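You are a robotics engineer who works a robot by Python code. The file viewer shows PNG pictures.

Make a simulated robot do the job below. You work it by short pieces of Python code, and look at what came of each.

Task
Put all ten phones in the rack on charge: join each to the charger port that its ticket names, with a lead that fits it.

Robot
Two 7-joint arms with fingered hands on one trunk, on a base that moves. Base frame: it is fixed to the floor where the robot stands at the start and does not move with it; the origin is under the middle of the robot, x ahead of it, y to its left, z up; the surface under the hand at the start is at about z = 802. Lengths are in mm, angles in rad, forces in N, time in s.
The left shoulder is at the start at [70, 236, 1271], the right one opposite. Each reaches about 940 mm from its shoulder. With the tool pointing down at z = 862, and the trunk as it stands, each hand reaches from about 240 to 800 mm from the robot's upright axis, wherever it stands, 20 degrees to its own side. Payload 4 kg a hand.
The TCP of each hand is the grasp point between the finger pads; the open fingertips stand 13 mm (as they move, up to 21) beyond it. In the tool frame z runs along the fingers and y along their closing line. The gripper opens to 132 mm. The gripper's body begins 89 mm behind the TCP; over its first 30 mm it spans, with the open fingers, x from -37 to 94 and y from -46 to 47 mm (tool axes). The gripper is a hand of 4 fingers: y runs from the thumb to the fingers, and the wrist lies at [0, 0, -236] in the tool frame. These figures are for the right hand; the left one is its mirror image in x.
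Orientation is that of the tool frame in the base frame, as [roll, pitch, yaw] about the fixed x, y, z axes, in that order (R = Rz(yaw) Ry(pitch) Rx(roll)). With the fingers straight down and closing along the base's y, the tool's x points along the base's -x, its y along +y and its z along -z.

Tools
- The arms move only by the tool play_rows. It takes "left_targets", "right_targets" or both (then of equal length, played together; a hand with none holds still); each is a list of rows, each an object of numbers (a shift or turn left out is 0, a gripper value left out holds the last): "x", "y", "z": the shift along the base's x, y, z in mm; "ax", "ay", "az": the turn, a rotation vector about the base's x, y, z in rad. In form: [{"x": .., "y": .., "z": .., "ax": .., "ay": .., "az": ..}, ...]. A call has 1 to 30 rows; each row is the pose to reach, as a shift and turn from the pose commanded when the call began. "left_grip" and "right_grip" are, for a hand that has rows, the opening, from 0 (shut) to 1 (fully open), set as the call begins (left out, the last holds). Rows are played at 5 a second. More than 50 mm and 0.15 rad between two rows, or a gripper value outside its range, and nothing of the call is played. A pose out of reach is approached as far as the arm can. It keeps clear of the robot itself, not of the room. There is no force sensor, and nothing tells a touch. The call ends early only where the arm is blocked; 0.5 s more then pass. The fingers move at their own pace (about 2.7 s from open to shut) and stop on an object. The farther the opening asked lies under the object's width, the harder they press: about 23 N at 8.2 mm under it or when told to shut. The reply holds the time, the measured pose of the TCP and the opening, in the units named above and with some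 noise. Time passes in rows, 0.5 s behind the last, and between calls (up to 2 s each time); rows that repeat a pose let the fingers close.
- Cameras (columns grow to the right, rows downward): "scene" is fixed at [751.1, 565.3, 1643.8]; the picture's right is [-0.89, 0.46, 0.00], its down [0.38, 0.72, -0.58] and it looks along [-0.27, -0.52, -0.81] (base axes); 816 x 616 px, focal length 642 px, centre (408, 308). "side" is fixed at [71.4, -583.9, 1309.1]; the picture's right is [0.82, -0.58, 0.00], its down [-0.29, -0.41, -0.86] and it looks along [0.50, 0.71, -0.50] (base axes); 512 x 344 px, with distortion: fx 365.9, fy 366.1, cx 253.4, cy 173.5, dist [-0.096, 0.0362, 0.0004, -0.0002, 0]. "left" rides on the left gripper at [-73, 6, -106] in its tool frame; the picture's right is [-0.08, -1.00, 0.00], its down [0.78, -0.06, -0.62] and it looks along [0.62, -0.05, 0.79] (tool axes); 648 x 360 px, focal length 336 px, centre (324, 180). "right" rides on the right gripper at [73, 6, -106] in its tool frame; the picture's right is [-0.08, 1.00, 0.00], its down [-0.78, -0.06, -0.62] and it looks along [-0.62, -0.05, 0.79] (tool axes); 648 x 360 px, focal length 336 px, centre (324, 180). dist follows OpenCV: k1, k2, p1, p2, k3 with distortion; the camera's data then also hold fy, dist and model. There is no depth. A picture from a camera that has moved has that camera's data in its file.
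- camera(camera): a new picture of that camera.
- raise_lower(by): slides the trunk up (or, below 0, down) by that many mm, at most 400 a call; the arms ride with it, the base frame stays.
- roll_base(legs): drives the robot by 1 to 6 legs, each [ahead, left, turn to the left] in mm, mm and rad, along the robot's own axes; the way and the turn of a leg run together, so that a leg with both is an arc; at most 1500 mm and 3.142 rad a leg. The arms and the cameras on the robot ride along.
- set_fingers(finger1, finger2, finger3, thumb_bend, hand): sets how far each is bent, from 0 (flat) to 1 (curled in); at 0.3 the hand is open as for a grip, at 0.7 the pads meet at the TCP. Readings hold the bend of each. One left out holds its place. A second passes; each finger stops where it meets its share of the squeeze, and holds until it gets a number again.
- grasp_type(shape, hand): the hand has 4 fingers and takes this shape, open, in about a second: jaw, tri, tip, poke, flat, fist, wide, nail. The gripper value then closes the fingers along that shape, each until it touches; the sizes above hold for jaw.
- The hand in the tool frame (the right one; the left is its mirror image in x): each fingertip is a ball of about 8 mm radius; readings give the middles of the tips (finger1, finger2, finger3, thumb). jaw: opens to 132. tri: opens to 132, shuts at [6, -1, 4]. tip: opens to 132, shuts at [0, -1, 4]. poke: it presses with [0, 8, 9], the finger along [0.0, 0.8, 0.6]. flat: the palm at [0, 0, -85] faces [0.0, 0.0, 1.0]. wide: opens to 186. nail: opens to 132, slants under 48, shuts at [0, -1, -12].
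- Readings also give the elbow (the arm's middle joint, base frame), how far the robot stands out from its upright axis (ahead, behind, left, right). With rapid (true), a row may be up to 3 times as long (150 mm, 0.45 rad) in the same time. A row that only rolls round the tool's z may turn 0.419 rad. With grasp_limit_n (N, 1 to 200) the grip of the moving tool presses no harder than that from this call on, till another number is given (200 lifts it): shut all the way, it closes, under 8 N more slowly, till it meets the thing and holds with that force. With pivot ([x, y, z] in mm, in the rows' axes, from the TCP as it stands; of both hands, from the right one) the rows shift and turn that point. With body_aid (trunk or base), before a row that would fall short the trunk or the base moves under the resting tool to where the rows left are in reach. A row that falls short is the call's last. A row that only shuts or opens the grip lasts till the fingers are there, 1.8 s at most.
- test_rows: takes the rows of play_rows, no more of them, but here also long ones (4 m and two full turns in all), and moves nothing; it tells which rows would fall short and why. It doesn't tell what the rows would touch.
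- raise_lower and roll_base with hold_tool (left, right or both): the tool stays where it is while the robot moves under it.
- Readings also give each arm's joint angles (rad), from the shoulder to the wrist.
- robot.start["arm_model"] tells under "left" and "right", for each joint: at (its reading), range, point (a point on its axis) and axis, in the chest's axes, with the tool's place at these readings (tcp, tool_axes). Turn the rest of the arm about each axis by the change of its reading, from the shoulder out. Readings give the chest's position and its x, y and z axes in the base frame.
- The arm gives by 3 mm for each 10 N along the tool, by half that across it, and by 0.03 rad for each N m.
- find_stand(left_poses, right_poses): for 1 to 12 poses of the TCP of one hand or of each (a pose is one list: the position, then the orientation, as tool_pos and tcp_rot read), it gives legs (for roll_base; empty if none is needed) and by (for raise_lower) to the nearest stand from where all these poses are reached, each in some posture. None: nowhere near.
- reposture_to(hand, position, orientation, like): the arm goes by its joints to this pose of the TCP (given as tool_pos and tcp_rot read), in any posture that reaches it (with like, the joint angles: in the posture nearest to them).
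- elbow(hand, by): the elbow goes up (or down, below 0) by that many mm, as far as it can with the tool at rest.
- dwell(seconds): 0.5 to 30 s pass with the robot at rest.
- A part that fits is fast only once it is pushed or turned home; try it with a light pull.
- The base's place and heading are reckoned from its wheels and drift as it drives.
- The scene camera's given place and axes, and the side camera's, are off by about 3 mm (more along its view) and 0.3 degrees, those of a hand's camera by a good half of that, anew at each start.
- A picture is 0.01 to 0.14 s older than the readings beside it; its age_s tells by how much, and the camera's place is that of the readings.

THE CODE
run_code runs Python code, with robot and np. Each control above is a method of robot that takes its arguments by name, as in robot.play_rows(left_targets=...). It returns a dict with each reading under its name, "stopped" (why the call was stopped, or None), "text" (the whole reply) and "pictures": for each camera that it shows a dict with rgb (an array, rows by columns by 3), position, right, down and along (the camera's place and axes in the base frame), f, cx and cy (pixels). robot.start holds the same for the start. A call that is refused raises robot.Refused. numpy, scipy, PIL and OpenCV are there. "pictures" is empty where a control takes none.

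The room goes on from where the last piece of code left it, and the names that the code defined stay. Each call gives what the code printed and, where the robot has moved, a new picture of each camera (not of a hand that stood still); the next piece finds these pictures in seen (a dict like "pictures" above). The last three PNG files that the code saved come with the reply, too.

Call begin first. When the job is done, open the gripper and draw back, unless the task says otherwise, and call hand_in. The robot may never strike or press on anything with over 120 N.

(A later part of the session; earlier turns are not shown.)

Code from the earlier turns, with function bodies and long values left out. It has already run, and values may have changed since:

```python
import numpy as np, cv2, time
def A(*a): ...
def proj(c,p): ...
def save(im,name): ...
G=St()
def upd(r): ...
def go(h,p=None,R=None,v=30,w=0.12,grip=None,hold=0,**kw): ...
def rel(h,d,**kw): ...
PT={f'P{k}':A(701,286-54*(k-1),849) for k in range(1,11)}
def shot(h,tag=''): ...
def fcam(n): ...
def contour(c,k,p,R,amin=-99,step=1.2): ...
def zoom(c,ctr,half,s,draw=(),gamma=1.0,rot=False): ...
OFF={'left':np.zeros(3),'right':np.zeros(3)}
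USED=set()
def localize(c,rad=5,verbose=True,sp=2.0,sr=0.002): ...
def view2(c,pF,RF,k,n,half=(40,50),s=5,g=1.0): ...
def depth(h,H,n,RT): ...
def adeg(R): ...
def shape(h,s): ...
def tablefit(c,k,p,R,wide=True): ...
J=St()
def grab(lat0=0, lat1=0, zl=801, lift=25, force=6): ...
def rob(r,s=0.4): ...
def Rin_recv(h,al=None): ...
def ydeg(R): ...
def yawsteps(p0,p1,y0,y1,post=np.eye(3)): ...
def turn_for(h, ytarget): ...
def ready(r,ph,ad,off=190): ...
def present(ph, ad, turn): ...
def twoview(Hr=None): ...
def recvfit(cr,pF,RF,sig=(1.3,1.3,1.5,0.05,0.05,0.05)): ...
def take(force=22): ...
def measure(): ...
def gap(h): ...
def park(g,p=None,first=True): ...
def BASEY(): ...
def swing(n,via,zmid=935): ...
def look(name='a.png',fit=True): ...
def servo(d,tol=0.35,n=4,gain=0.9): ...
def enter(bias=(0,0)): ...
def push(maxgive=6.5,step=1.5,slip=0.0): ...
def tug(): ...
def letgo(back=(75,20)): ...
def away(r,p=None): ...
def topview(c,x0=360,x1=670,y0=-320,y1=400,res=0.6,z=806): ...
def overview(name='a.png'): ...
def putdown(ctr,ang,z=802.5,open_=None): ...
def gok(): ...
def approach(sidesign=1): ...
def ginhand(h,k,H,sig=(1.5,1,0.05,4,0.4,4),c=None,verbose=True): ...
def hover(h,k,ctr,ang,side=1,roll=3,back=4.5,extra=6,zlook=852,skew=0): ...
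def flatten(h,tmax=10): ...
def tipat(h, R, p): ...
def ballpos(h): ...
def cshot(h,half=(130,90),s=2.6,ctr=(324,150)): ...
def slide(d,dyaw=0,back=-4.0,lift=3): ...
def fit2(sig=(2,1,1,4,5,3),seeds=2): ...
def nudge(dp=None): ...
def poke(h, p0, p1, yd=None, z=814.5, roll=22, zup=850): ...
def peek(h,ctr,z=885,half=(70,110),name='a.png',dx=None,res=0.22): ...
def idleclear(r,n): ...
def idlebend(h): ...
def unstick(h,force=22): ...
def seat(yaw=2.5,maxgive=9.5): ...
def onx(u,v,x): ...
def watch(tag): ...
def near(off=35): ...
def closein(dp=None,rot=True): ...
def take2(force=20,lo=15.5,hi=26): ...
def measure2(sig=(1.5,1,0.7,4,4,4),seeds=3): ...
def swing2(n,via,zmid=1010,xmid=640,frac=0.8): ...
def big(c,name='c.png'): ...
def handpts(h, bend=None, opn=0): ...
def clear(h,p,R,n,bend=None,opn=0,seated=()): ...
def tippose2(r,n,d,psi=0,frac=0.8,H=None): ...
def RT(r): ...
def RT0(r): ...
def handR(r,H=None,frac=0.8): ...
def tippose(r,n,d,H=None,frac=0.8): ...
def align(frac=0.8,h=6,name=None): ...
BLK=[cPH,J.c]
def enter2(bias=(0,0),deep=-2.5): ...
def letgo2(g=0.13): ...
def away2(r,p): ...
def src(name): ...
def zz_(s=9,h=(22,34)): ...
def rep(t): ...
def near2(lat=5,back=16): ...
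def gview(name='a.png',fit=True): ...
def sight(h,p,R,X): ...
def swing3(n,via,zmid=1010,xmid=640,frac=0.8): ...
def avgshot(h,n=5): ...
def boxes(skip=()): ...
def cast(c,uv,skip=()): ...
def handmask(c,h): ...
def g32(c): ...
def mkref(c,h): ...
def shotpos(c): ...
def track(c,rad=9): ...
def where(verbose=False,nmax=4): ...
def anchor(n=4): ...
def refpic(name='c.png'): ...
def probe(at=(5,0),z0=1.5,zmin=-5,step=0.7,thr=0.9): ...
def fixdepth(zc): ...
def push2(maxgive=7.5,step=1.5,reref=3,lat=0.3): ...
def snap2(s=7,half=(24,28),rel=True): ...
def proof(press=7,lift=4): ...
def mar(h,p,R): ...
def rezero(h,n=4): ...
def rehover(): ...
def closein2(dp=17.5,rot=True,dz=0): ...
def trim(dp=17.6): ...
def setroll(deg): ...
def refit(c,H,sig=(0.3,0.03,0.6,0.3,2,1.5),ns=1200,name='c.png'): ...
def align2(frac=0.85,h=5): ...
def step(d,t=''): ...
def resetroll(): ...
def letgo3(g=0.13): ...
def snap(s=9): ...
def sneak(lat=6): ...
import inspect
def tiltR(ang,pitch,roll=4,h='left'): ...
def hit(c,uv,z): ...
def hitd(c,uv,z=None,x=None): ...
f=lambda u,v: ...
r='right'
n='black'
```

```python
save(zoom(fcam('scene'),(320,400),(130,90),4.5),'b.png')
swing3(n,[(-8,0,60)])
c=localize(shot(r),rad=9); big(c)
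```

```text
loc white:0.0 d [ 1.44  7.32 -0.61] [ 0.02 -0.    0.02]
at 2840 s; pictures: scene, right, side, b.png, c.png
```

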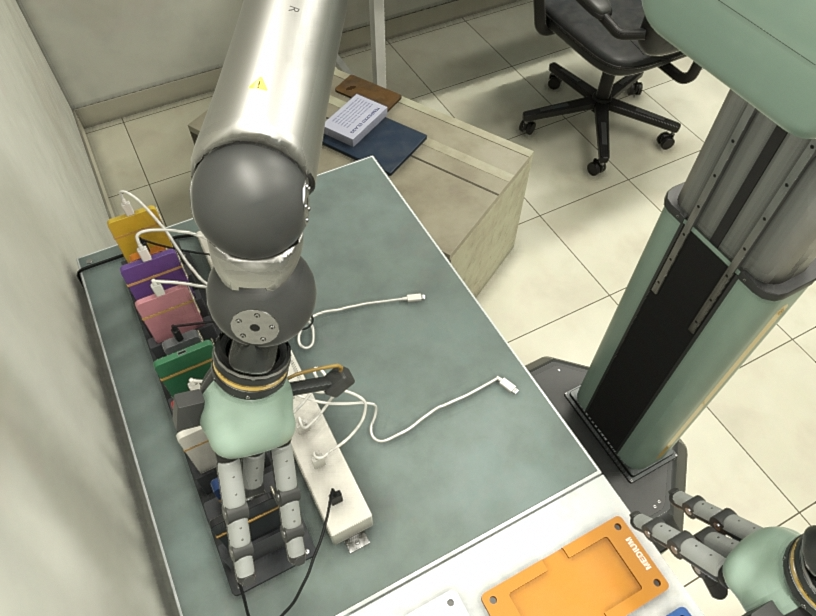

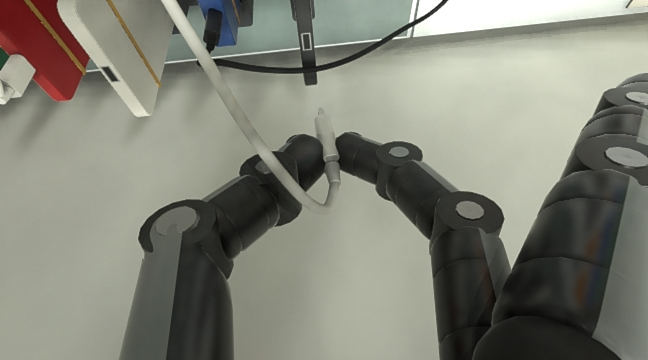

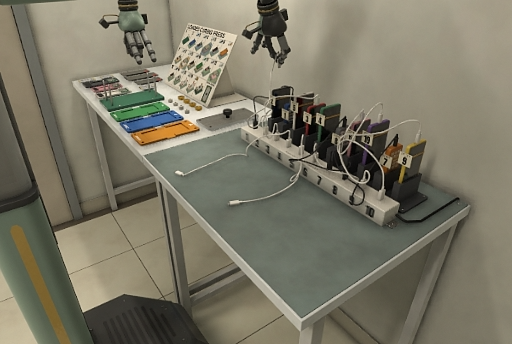

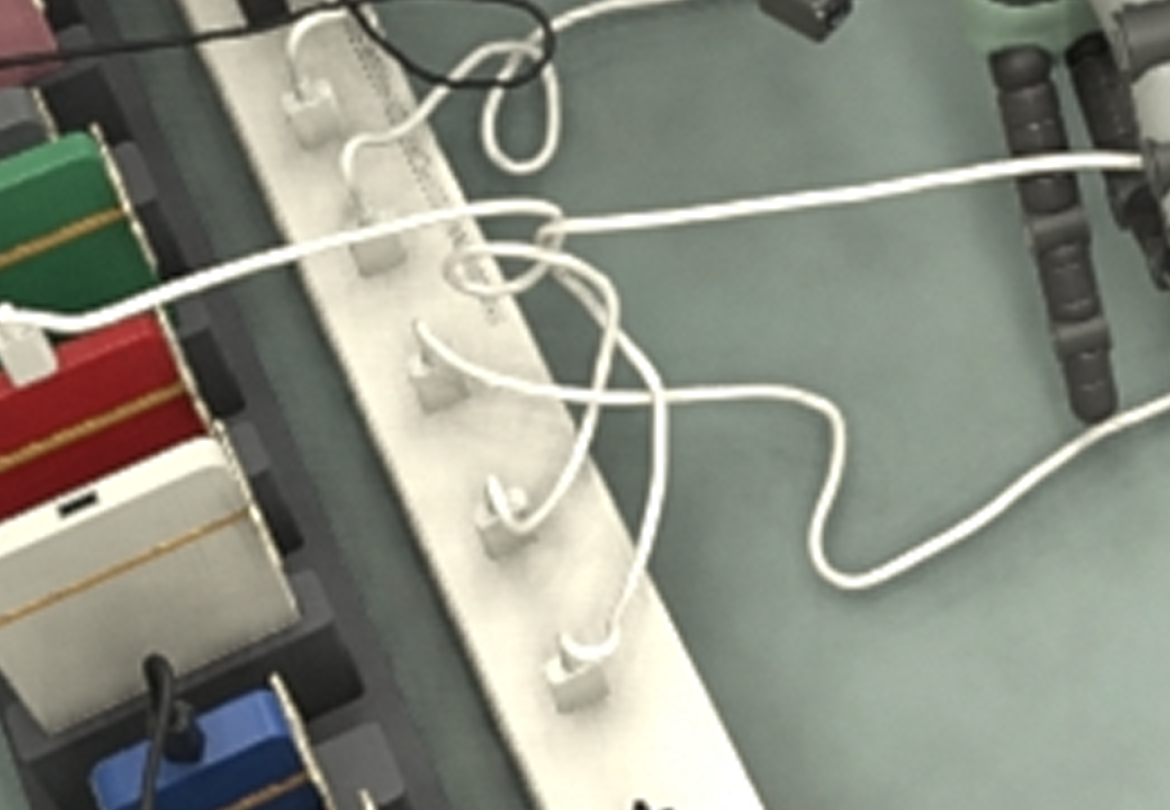

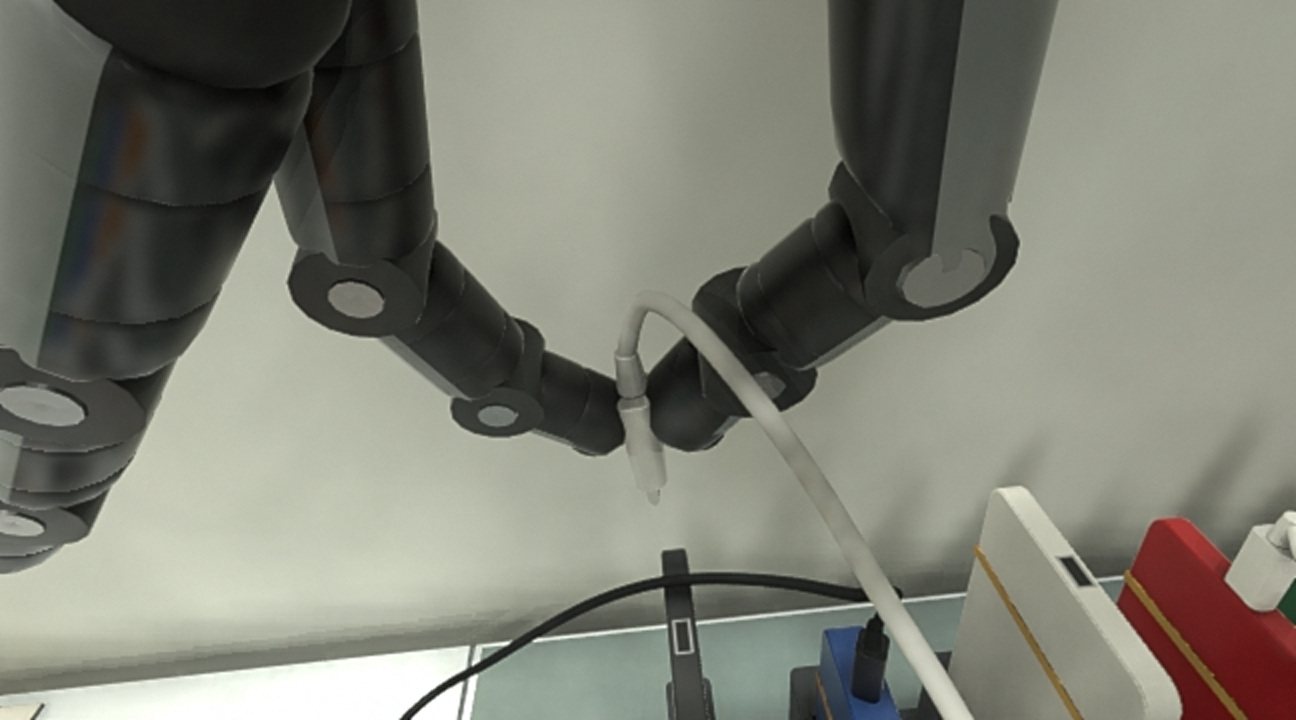

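```python
from scipy.optimize import least_squares
def rimfit(c,q,size=None,mask=None):
    # light ring on a dark top face, in the plane z=q[2]
    u0,v0=proj(c,q); pts=np.array([proj(c,q+A(a*8.5,b*3.6,0)) for a in(-1,1) for b in(-1,1)])
    lo=np.floor(pts.min(0)).astype(int)-4; hi=np.ceil(pts.max(0)).astype(int)+4; S=4
    us=(np.arange(lo[0]*S,(hi[0]+1)*S)+0.5)/S-0.5; vs=(np.arange(lo[1]*S,(hi[1]+1)*S)+0.5)/S-0.5; U,V=np.meshgrid(us,vs)
    o=np.array(proj(c,c['position']+c['along']*100))
    D=c['along']+c['right']*((U-o[0])/c['f'])[...,None]+c['down']*((V-o[1])/c['f'])[...,None]
    W=c['position']+D*((q[2]-c['position'][2])/D[...,2])[...,None]-q; X,Y=W[...,0],W[...,1]
    g=c['rgb'][lo[1]:hi[1]+1,lo[0]:hi[0]+1].astype(float).mean(2); dn=lambda m:m.reshape(m.shape[0]//S,S,m.shape[1]//S,S).mean((1,3))
    sg=lambda t:np.clip(0.5+t/0.15,0,1)
    def model(x,sz):
        xx=np.abs(X-x[0]); yy=np.abs(Y-x[1]); out=sg(sz[0]-xx)*sg(sz[1]-yy); inn=sg(sz[2]-xx)*sg(sz[3]-yy)
        B=np.stack([dn(cv2.GaussianBlur(m,(0,0),0.6*S)) for m in (out-inn,inn,np.ones_like(X))],-1)
        w=(dn(xx)<8)&(dn(yy)<3.4)
        return B,w
    def res(x,sz,w):
        B,_=model(x,sz); k=np.linalg.lstsq(B[w],g[w],rcond=None)[0]; return B[w]@k-g[w],k
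    sz=size or (5.6,2.7,4.7,1.8); best=None
    for dx in np.arange(-4,4.1,0.8):
        for dy in np.arange(-2.4,2.5,0.6):
            B,w=model((dx,dy),sz); e,k=res((dx,dy),sz,w); s=k[0]/(e.std()+1)
            if best is None or s>best[0]: best=(s,dx,dy,w)
    _,dx,dy,w=best
    if size: r_=least_squares(lambda x:res(x,size,w)[0],[dx,dy],diff_step=None,x_scale=0.1,jac='3-point'); x=r_.x
    else: r_=least_squares(lambda x:np.r_[res(x[:2],x[2:],w)[0],(x[2:]-sz)*10],[dx,dy,*sz],x_scale=0.1); x=r_.x; sz=x[2:]
    e,k=res(x[:2],sz,w); return q+A(x[0],x[1],0),np.round(sz,2),round(k[0]/e.std(),1)
OFF['right']=A(1.3,7.0,-0.3)
VW=[]
for i in range(2):
    c=localize(shot(r),verbose=True); f=rimfit(c,PT['black']); print(f); VW.append((c,f[0]))
go(r,*tippose(r,n,(-2,0,25)),v=7); go(r,hold=1)
for i in range(2):
    c=localize(shot(r),verbose=True); f=rimfit(c,PT['black']); print(f); VW.append((c,f[0]))
look(); big(J.c)
```

```text
loc white:0.0 d [ 1.38  7.44 -0.54] [0.01 0.   0.  ]
(array([794.63, 288.58, 963.2 ]), array([4.99, 2.16, 4.89, 2.05]), np.float64(168.8))
loc white:0.0 d [ 1.38  7.44 -0.54] [0.01 0.   0.  ]
(array([794.63, 288.58, 963.2 ]), array([4.98, 2.15, 4.89, 2.06]), np.float64(201.5))
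loc white:0.0 d [ 0.98  7.2  -0.75] [ 0.  0. -0.]
(array([793.9 , 287.85, 963.2 ]), array([5.05, 2.27, 4.71, 1.9 ]), np.float64(40.9))
loc white:0.0 d [ 0.98  7.2  -0.75] [ 0.  0. -0.]
(array([793.9 , 287.85, 963.2 ]), array([5.05, 2.27, 4.71, 1.9 ]), np.float64(41.5))
loc white:0.0 d [ 0.99  7.2  -0.75] [ 0.  0. -0.]
fit [ 0.   -0.   -0.28 -0.61 -1.64 -0.4 ] 4.07
tip-socket [-3.02  0.06 25.16] tilt [-2.66  0.28  0.79]
at 2842 s; pictures: scene, right, side, a.png, c.png
```

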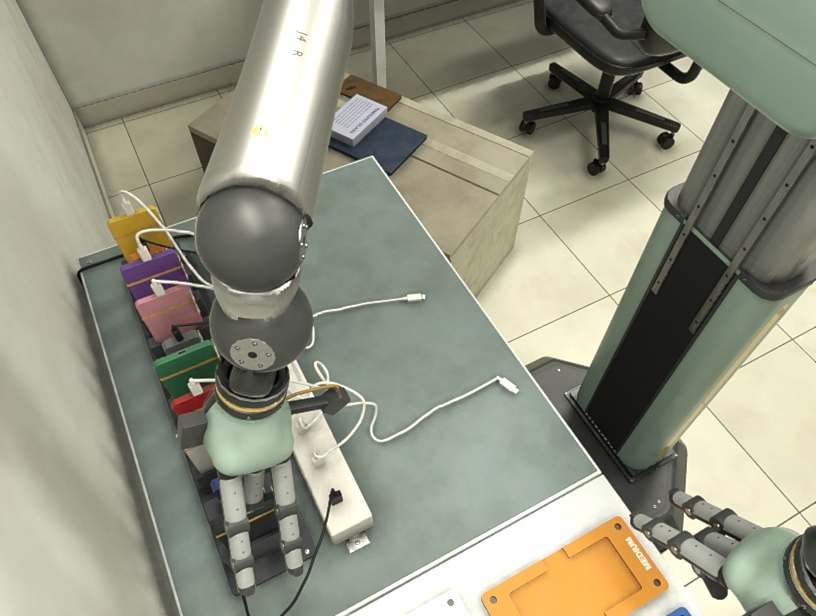

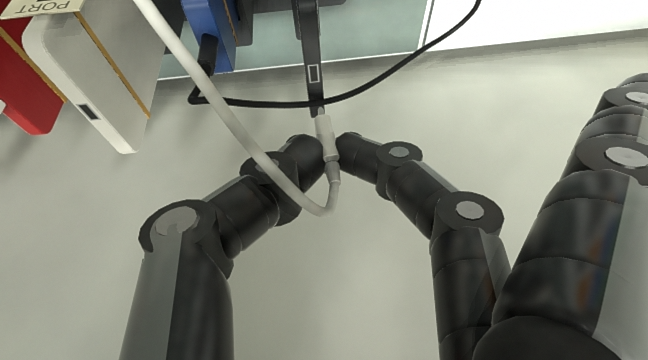

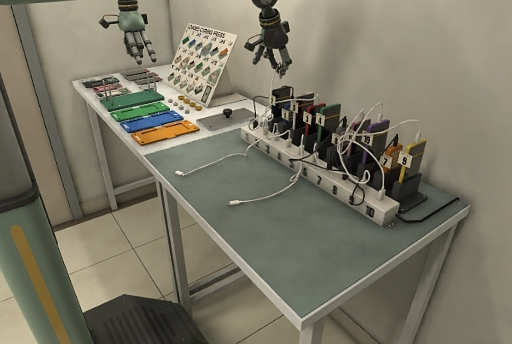

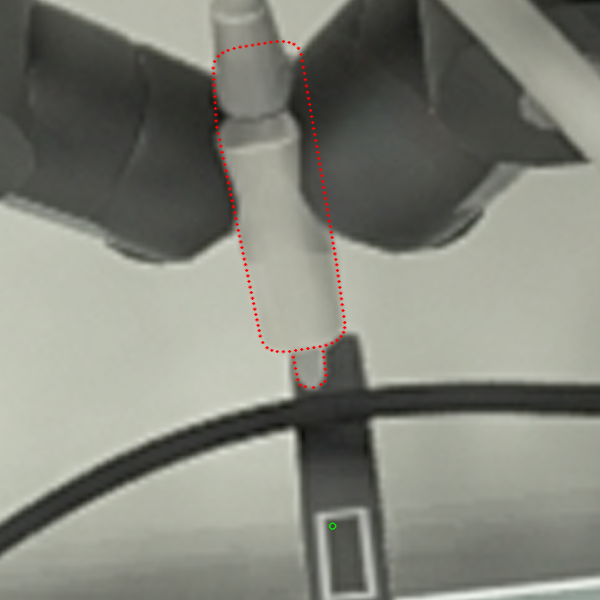

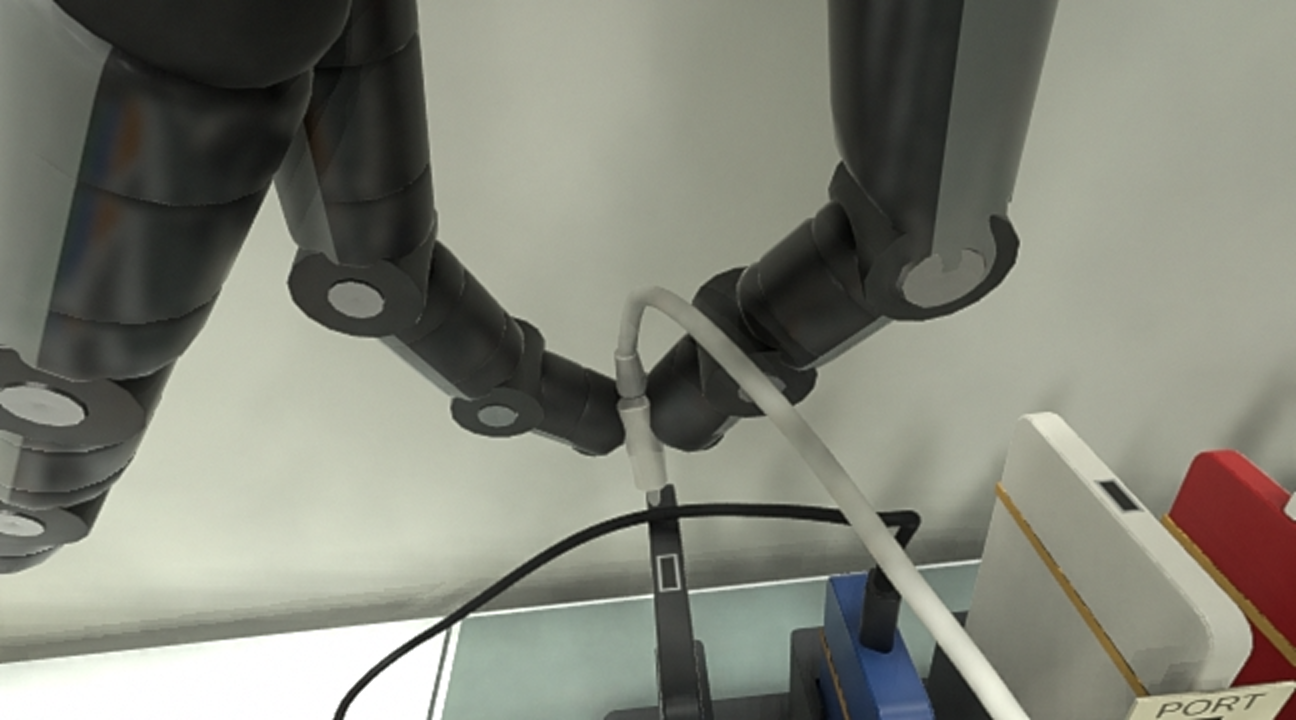

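```python
for c,q in VW:
    d=q-c['position']; t=(797.95-c['position'][0])/d[0]; print(c['position'],c['position']+t*d)
cs=fcam('scene')
print(type(BLK),len(BLK))
for c in (BLK if isinstance(BLK,list) else list(BLK.values())):
    try:
        print(c['position'],c.get('hand'),'loc' in c, rimfit(c,A(797.95,288.8,954)))
    except Exception as e: print('err',e)
```

```text
[ 681.55  289.49 1125.56] [797.95 288.55 958.44]
[ 681.54  289.49 1125.56] [797.95 288.55 958.43]
[ 687.86  286.43 1090.74] [797.95 287.9  958.33]
[ 687.86  286.43 1090.74] [797.95 287.9  958.33]
<class 'list'> 4
[ 590.65   65.41 1184.73] right True (array([801.32, 286.27, 954.  ]), array([6.24, 4.85, 6.33, 3.  ]), np.float64(16.8))
[ 691.02  280.9  1029.61] right True (array([803.79, 289.17, 954.  ]), array([5.77, 2.64, 5.06, 1.96]), np.float64(17.3))
[ 681.86  231.56 1029.11] right True (array([803.75, 286.76, 954.  ]), array([5.68, 3.2 , 5.72, 2.42]), np.float64(8.0))
[ 691.7   280.17 1028.22] right True (array([803.79, 289.2 , 954.  ]), array([5.77, 2.63, 5.08, 1.98]), np.float64(18.2))
at 2842 s; pictures: none, as the robot has not moved
```

```python
PT['black']=A(797.95,288.3,958.1)
J.H=J.Hn; where(nmax=1); servo(A(0,0,12),tol=0.6,n=2); align2(h=7)
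anchor(2)
for i in range(2):
    f=rimfit(J.c,PT['black'],size=(5.24,2.35,4.88,1.97)); print(f); where()
big(J.c); save(snap(),'a.png')
```

```text
at [-0.58  0.33 12.46] lag [ 0.28  7.42 -0.35] n 1
aligned [0.77 0.02 6.86] [-1.15  0.02  0.12] 1
loc white:0.0 d [ 1.41  7.77 -0.96] [0.01 0.   0.01]
anchor sd [0. 0. 0.] features 27
[0.78 0.02 6.85] 27
(array([798.21, 287.92, 958.1 ]), array([5.24, 2.35, 4.88, 1.97]), np.float64(16.3))
(array([798.22, 287.93, 958.1 ]), array([5.24, 2.35, 4.88, 1.97]), np.float64(16.2))
at 2846 s; pictures: scene, right, side, c.png, a.png
```

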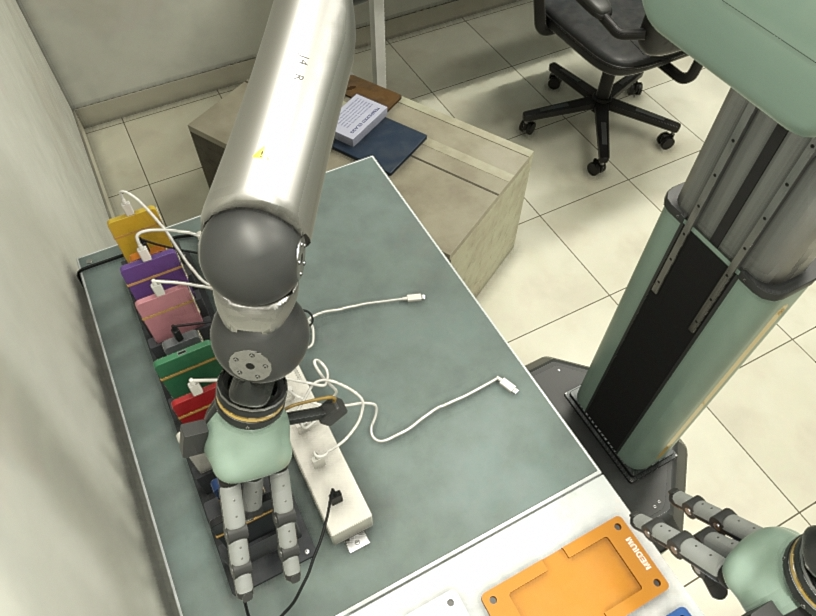

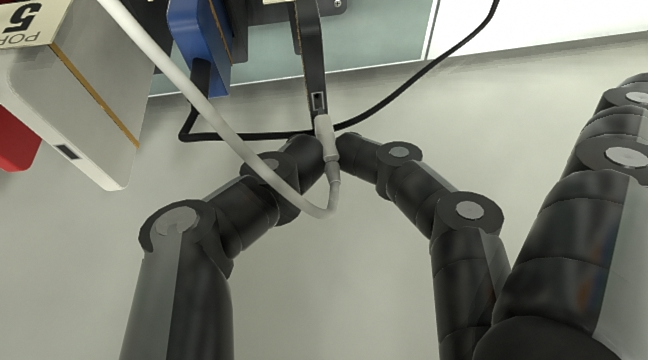

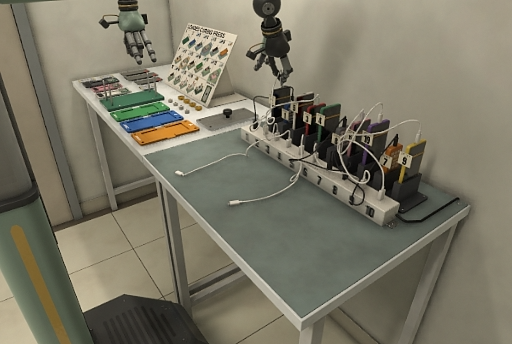

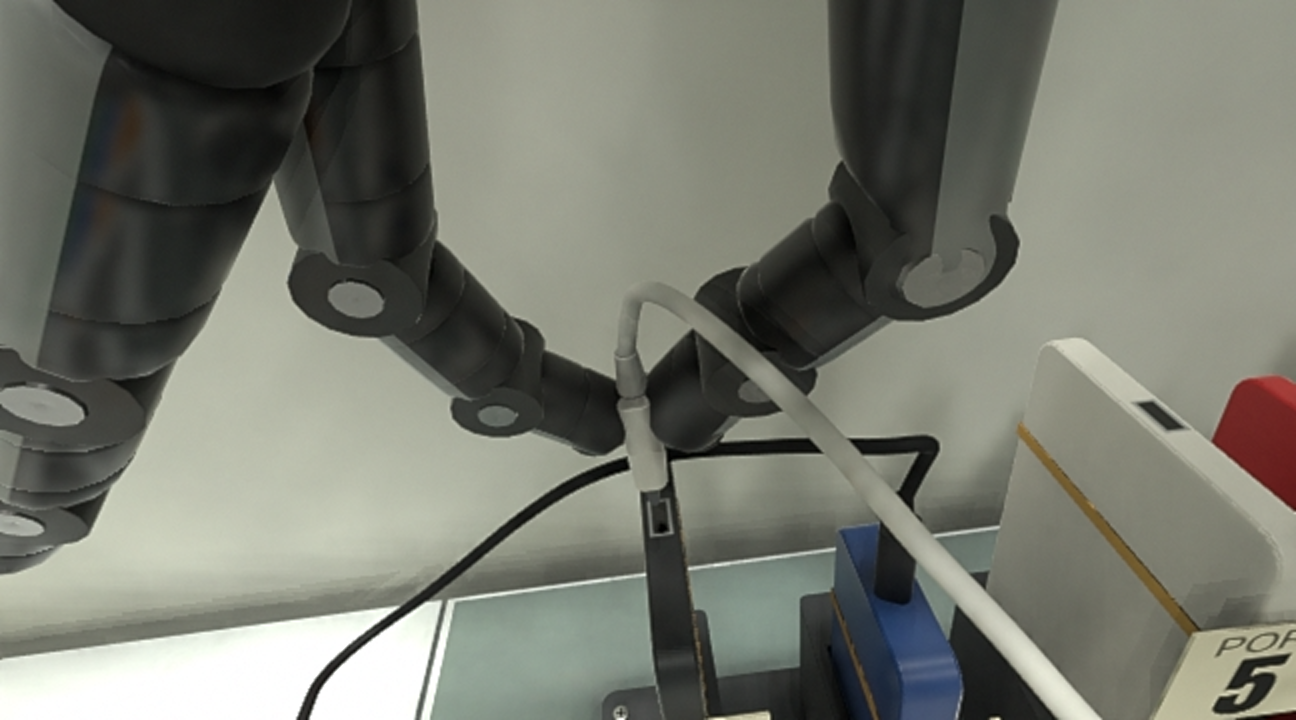

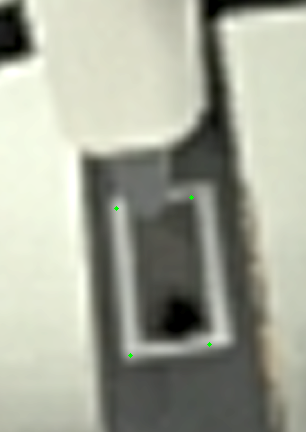

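```python
PT['black']=A(798.2,287.93,958.1); where()
zc=probe(at=(11,0),z0=2.5); print(zc)
print(rimfit(J.c,PT['black'],size=(5.24,2.35,4.88,1.97)))
c=dict(J.c); c['tool']=c['loc']; Hn=refit(c,J.H)
```

```text
at [12.01 -0.3   6.45] lag [ 2.18  7.68 -0.47] n 6
at [10.92 -0.68  2.37] lag [ 1.24  6.82 -0.04] n 7
[10.12 -0.52  0.63] give [-0.04 -0.14 -0.47] 7
[ 9.79 -0.46  0.38] give [-0.41 -0.06 -0.02] 6
[10.21 -0.8   0.24] give [ 0.02 -0.4   0.54] 6
[10.16 -0.57  0.34] give [-0.02 -0.19  1.34] 7
0.3366672324342517
(array([798.25, 287.51, 958.1 ]), array([5.24, 2.35, 4.88, 1.97]), np.float64(17.1))
refit [ 0.07 -0.   -0.04  0.14 -0.15  0.24] 5.89
at 2855 s; pictures: scene, right, side, b.png, c.png
```

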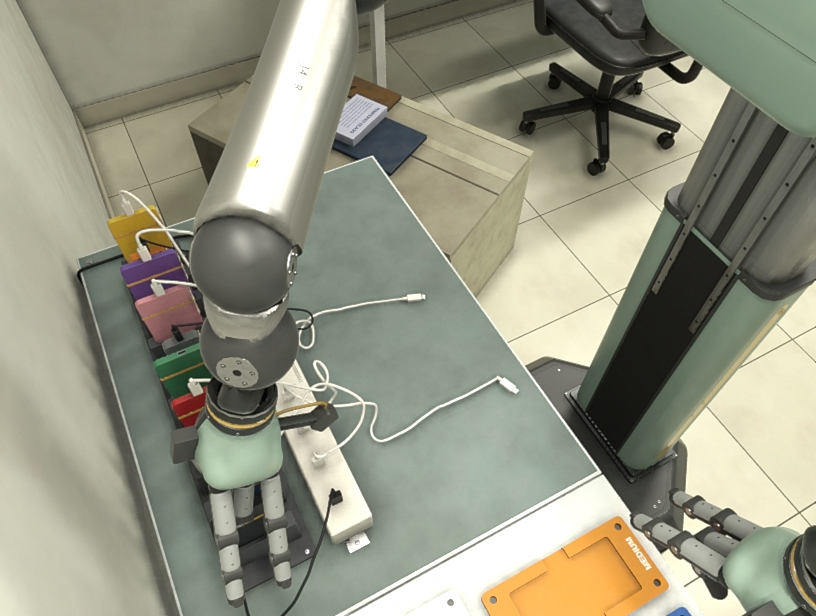

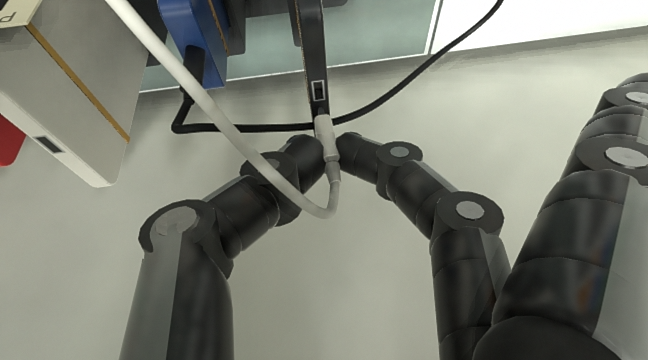

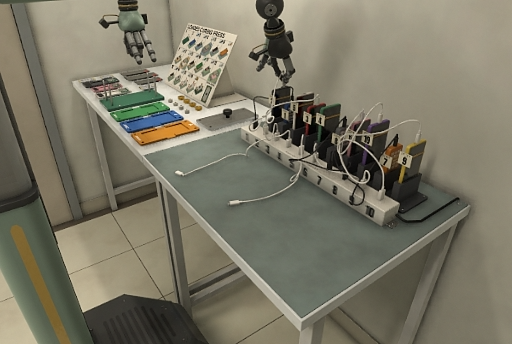

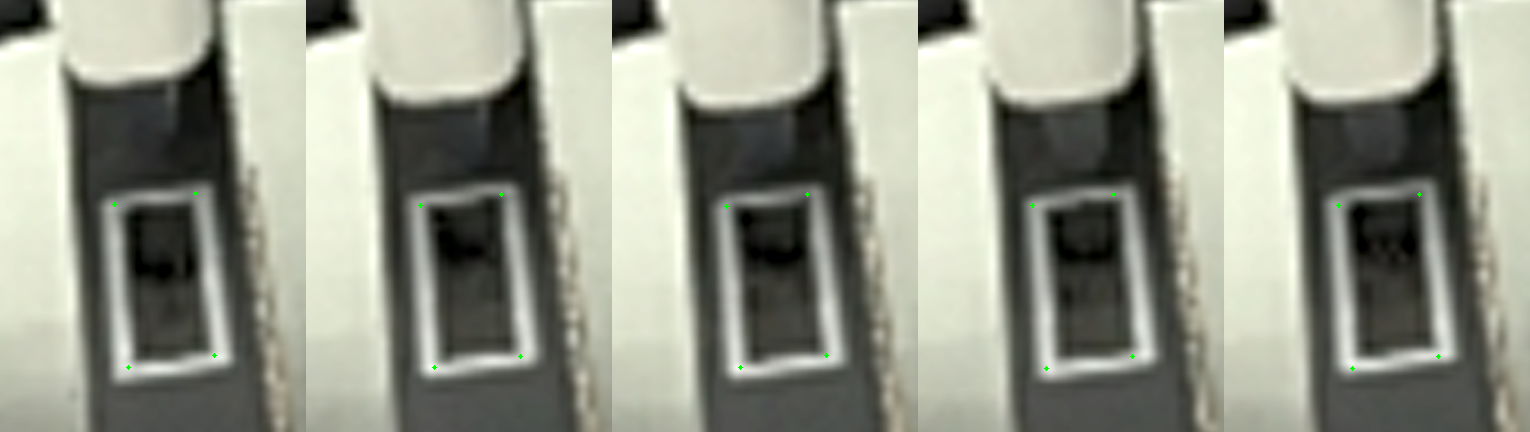

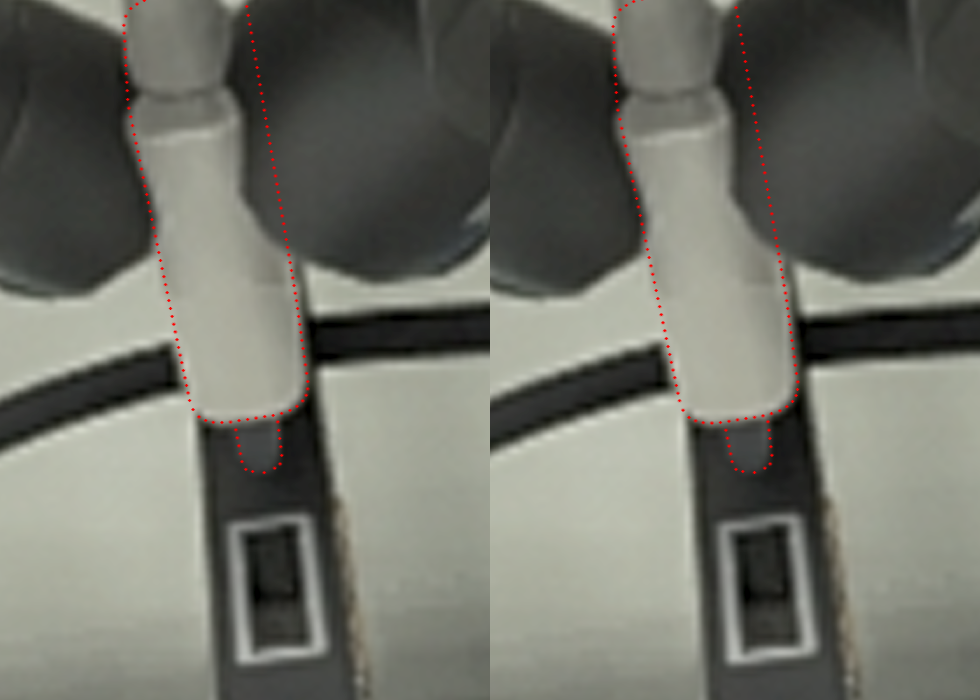

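```python
fixdepth(0.33); print(J.rr, G.last['right_joint angles'])
SZ=(5.24,2.35,4.88,1.97)
anchor(1); f=rimfit(J.c,PT['black'],size=SZ); print(f); PT['black']=f[0]; where(); print(J.e,J.rr,J.c['n'])
servo(A(0,0,4.5),n=3); print(J.rr, G.last['right_joint angles'])
print(rimfit(J.c,PT['black'],size=SZ))
save(snap(12),'a.png')
```

```text
shifted [ 0.35  0.01 -0.33] now [10.52 -0.58  2.57]
[-1.09  0.04  0.15] [1.396, -0.093, -1.899, 0.836, -0.946, -0.157, 0.972]
loc white:0.0 d [ 1.21  7.06 -0.46] [ 0.  0. -0.]
anchor sd [0. 0. 0.] features 25
[10.38 -0.11  2.82] 20
(array([798.2 , 287.93, 958.1 ]), array([5.24, 2.35, 4.88, 1.97]), np.float64(14.7))
[10.38 -0.11  2.82] [-1.16  0.02  0.12] 20
at [-0.18  0.61  3.71] lag [ 0.32  7.54 -0.78] n 11
[-1.21  0.18  0.13] [1.4, -0.065, -1.887, 0.911, -0.958, -0.194, 1.004]
(array([798.48, 288.07, 958.1 ]), array([5.24, 2.35, 4.88, 1.97]), np.float64(11.7))
at 2858 s; pictures: scene, right, side, a.png
```

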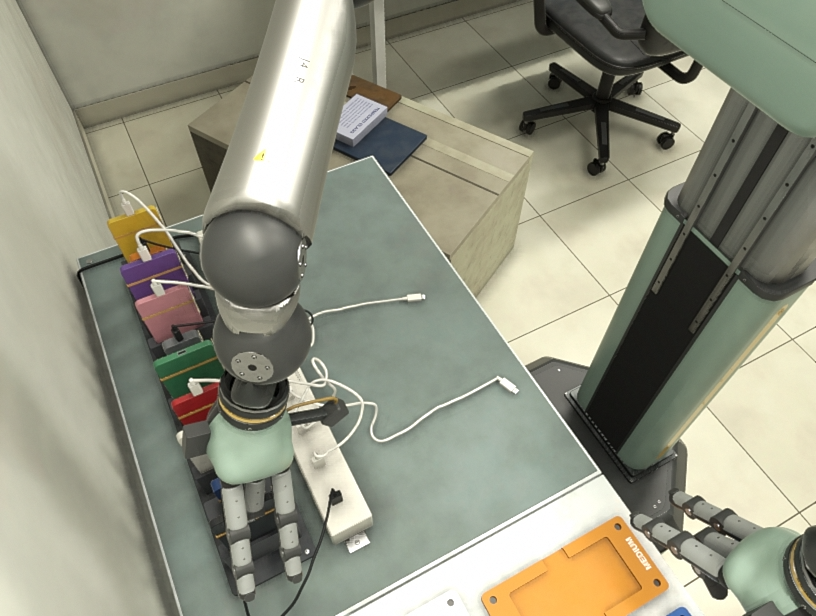

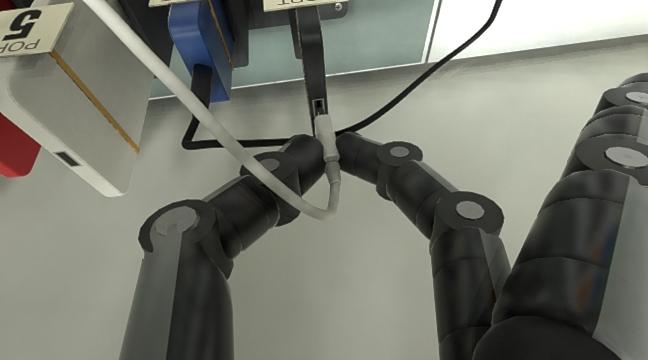

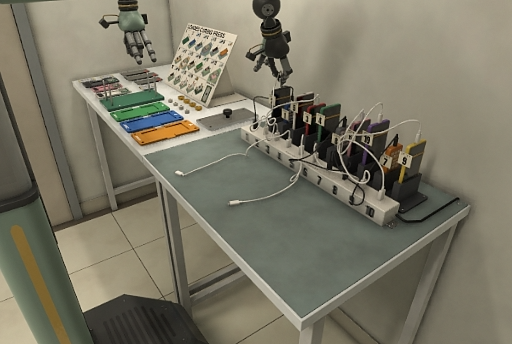

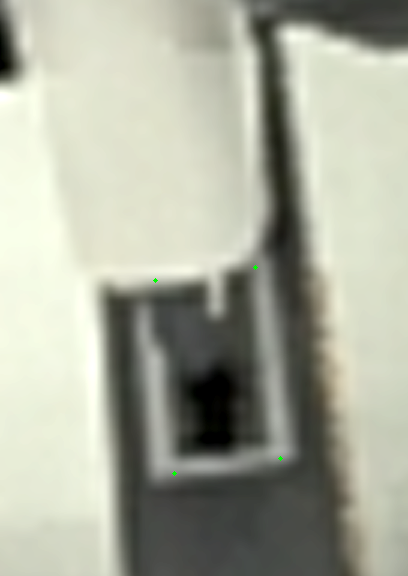

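```python
PT['black']=A(798.4,288.03,958.1); print(mkref(J.c,r)); where(); J.ims=[]
enter2(bias=(-0.1,0))
```

```text
29
at [-0.73  0.79  2.28] lag [ 0.99  7.43 -1.31] n 23
at [-0.3  -0.44  0.67] lag [ 0.69  7.5  -0.39] n 16
in  [0.24 0.09 0.19] give [0.12 0.29 1.84] n 18
in  [-0.17 -0.1  -0.16] give [-0.08  0.17  2.89] n 18
at 2864 s; pictures: scene, right, side, a.png
```

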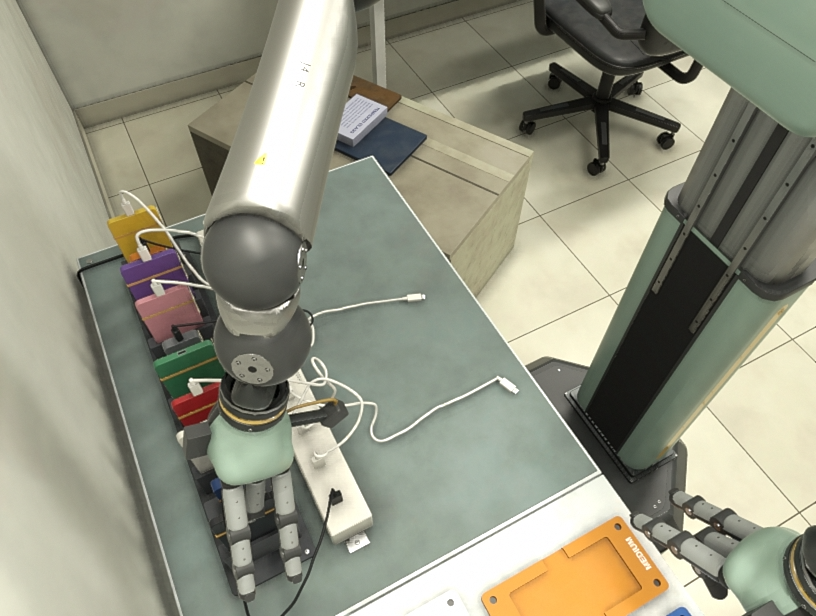

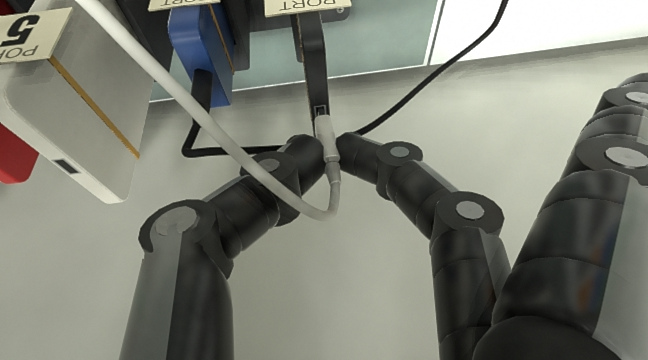

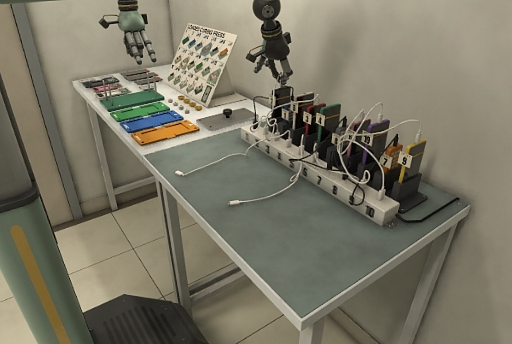

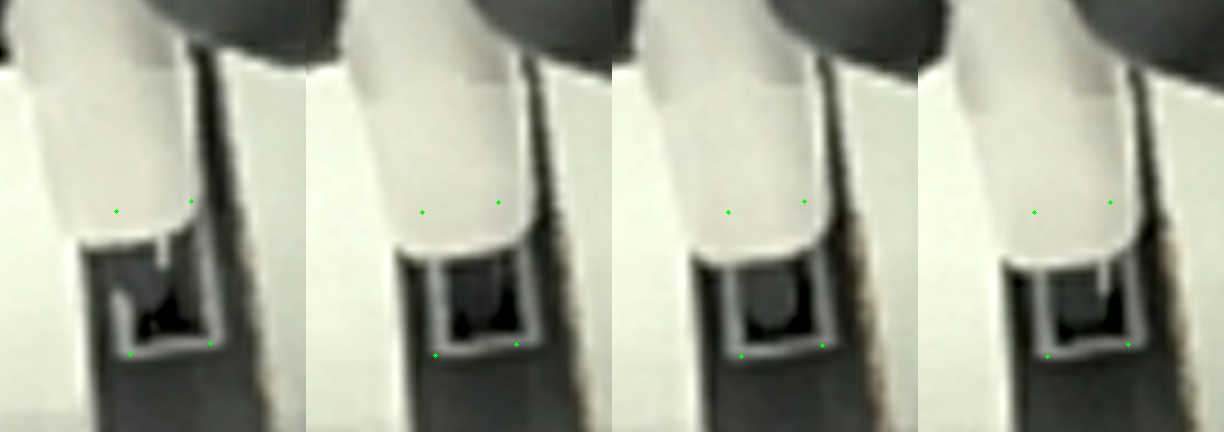

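```python
J.b0=A(0.85,7.5,-0.5); J.ims=[]
step((0,0,1.2)); step((-0.6,0,0)); step((-0.3,0,-0.7)); step((0,0,-0.7))
save(np.hstack(J.ims[-5:]),'a.png')
```

```text
[-0.18 -0.06 -0.11] give [0.08 0.14 0.93] 18
 [-0.62 -0.19  0.03] give [ 0.2  -0.01  1.07] 21
 [-0.77 -0.11 -0.19] give [0.35 0.1  1.54] 18
 [-0.69 -0.23 -0.22] give [ 0.42 -0.05  2.21] 19
at 2867 s; pictures: scene, side, a.png
```

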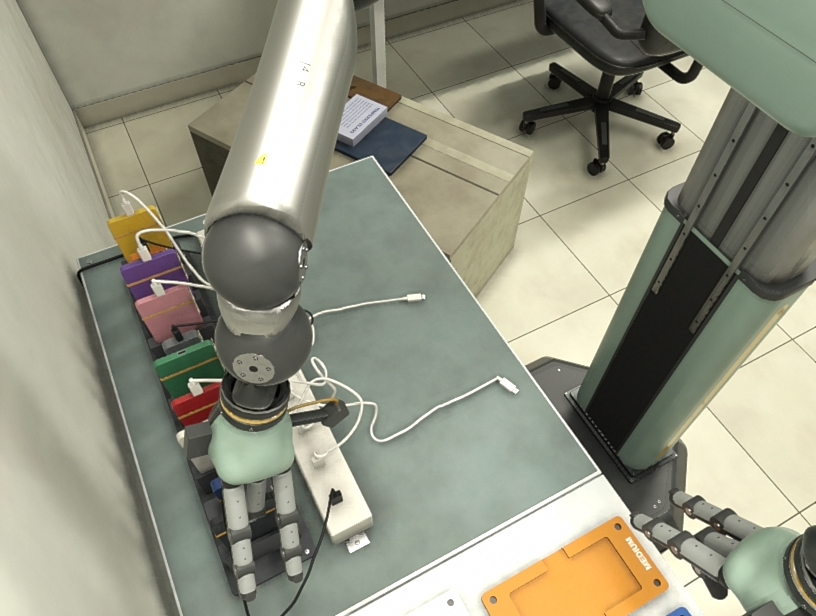

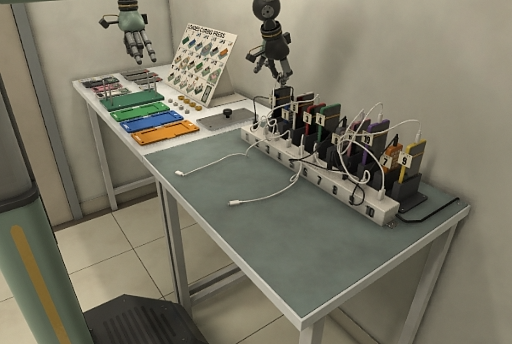

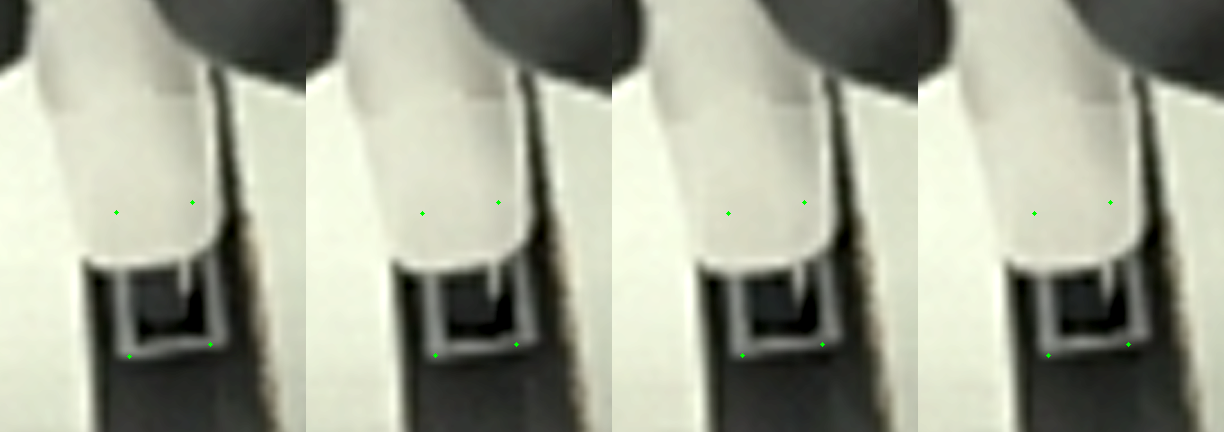

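```python
step((0,0,2.3))
def avgshot(n=4):
    cs=[]
    for i in range(n):
        upd(robot.dwell(seconds=0.5)); where(); cs.append(J.c)
    c=dict(cs[-1]); c.pop('_im',None); c['rgb']=np.mean([x['rgb'].astype(np.float32) for x in cs],0); return c
def dark(c,hi=150,s=22,half=(12,16)):
    q=PT[J.n]; ctr=proj(c,q+A(-1,0,1.5)); M=np.array([[s,0,-s*(ctr[0]-half[0])],[0,s,-s*(ctr[1]-half[1])]],float)
    im=cv2.warpAffine(c['rgb'].astype(np.float32),M,(2*half[0]*s,2*half[1]*s),flags=cv2.INTER_CUBIC); lo=np.percentile(im,0.3)
    im=np.ascontiguousarray((np.clip((im-lo)/(hi-lo),0,1)**0.7*255).astype(np.uint8)); im2=im.copy(); f=lambda p:tuple(int(round(v)) for v in M@np.r_[proj(c,p),1])
    for a in(-1,1):
        for b in(-1,1): cv2.circle(im2,f(q+A(4.88*a,1.97*b,0)),3,(0,255,0),-1)
    for x in contour(c,J.k,J.pF,J.RF)[0]: cv2.circle(im2,f(J.pF+J.RF@x),2,(255,0,0),-1)
    return np.hstack([im[::-1,::-1],im2[::-1,::-1]])
c=avgshot(); print(J.e,J.rr); save(dark(c),'a.png')
```

```text
[-0.24 -0.31 -0.13] give [ 0.94 -0.13  0.01] 19
[-0.2  -0.3   0.23] [-1.2   0.21  0.1 ]
at 2870 s; pictures: scene, side, a.png
```

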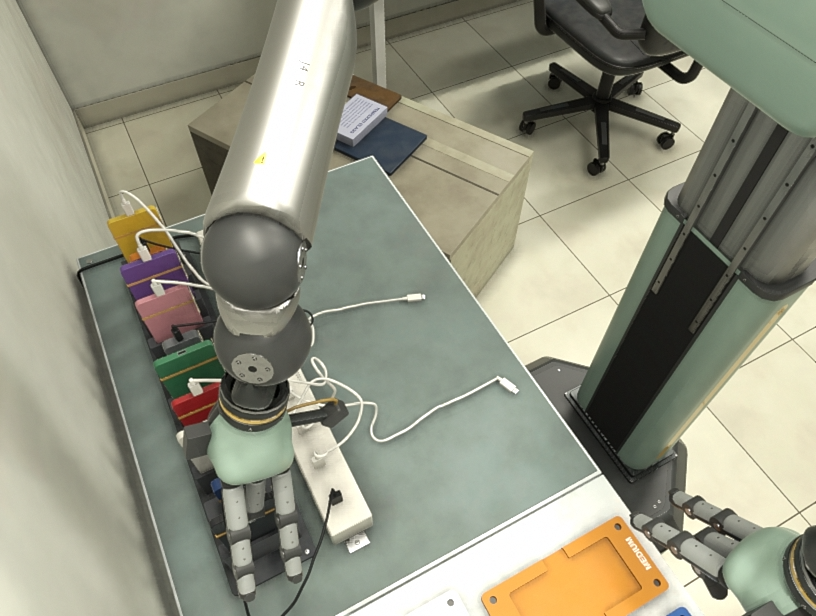

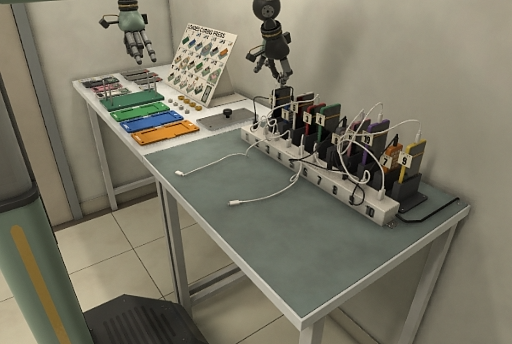

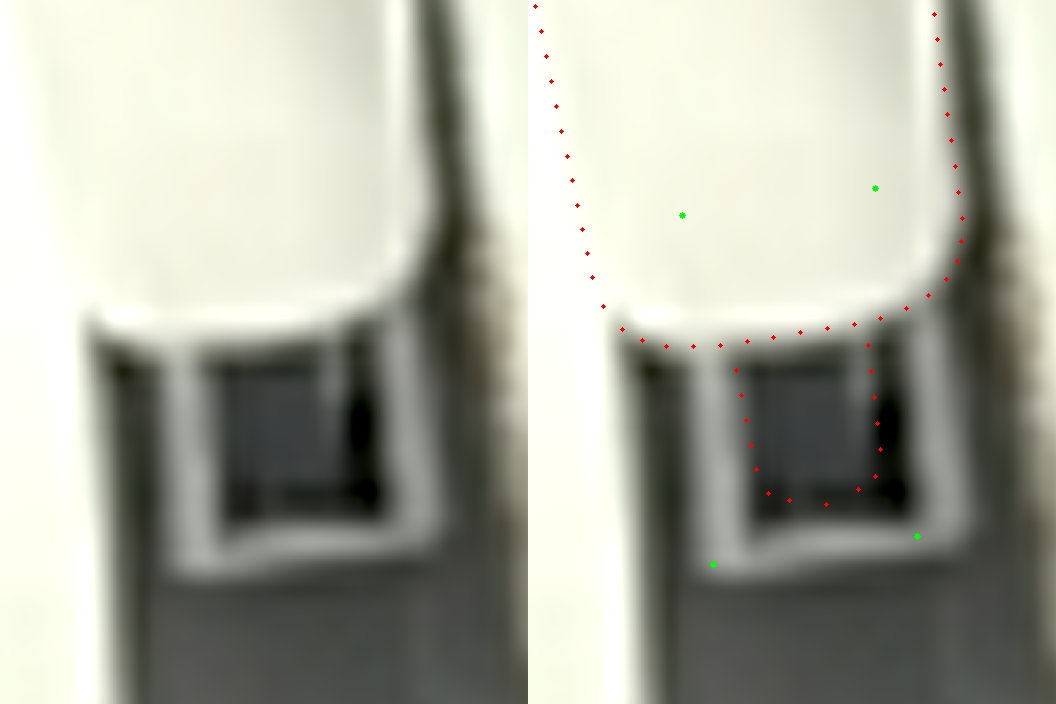

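```python
PT['black']=A(798.6,287.67,958.1); mkref(J.c,r); J.ims=[]
step((0,0,1.0)); servo(A(-0.1,-0.15,0.8),tol=0.2,n=4,gain=0.8); J.ims.append(snap()); J.b0=J.lag.copy()
for i in range(3):
    step((0.5*(-0.1-J.e[0]),0.5*(-0.15-J.e[1]),-1.1))
save(np.hstack(J.ims[-5:]),'a.png'); save(dark(J.c),'b.png')
```

```text
[-0.4   0.06  0.22] give [ 0.94 -0.13 -0.64] 25
at [-0.06 -0.11  0.62] lag [ 1.28  7.36 -0.8 ] n 24
 [-0.01 -0.13  0.62] give [ 0.06 -0.01  1.1 ] 24
 [-0.06 -0.5  -0.21] give [ 0.05 -0.34  1.37] 22
 [-0.36 -0.24 -1.04] give [-0.28 -0.27  1.64] 20
at 2877 s; pictures: scene, side, a.png, b.png
```

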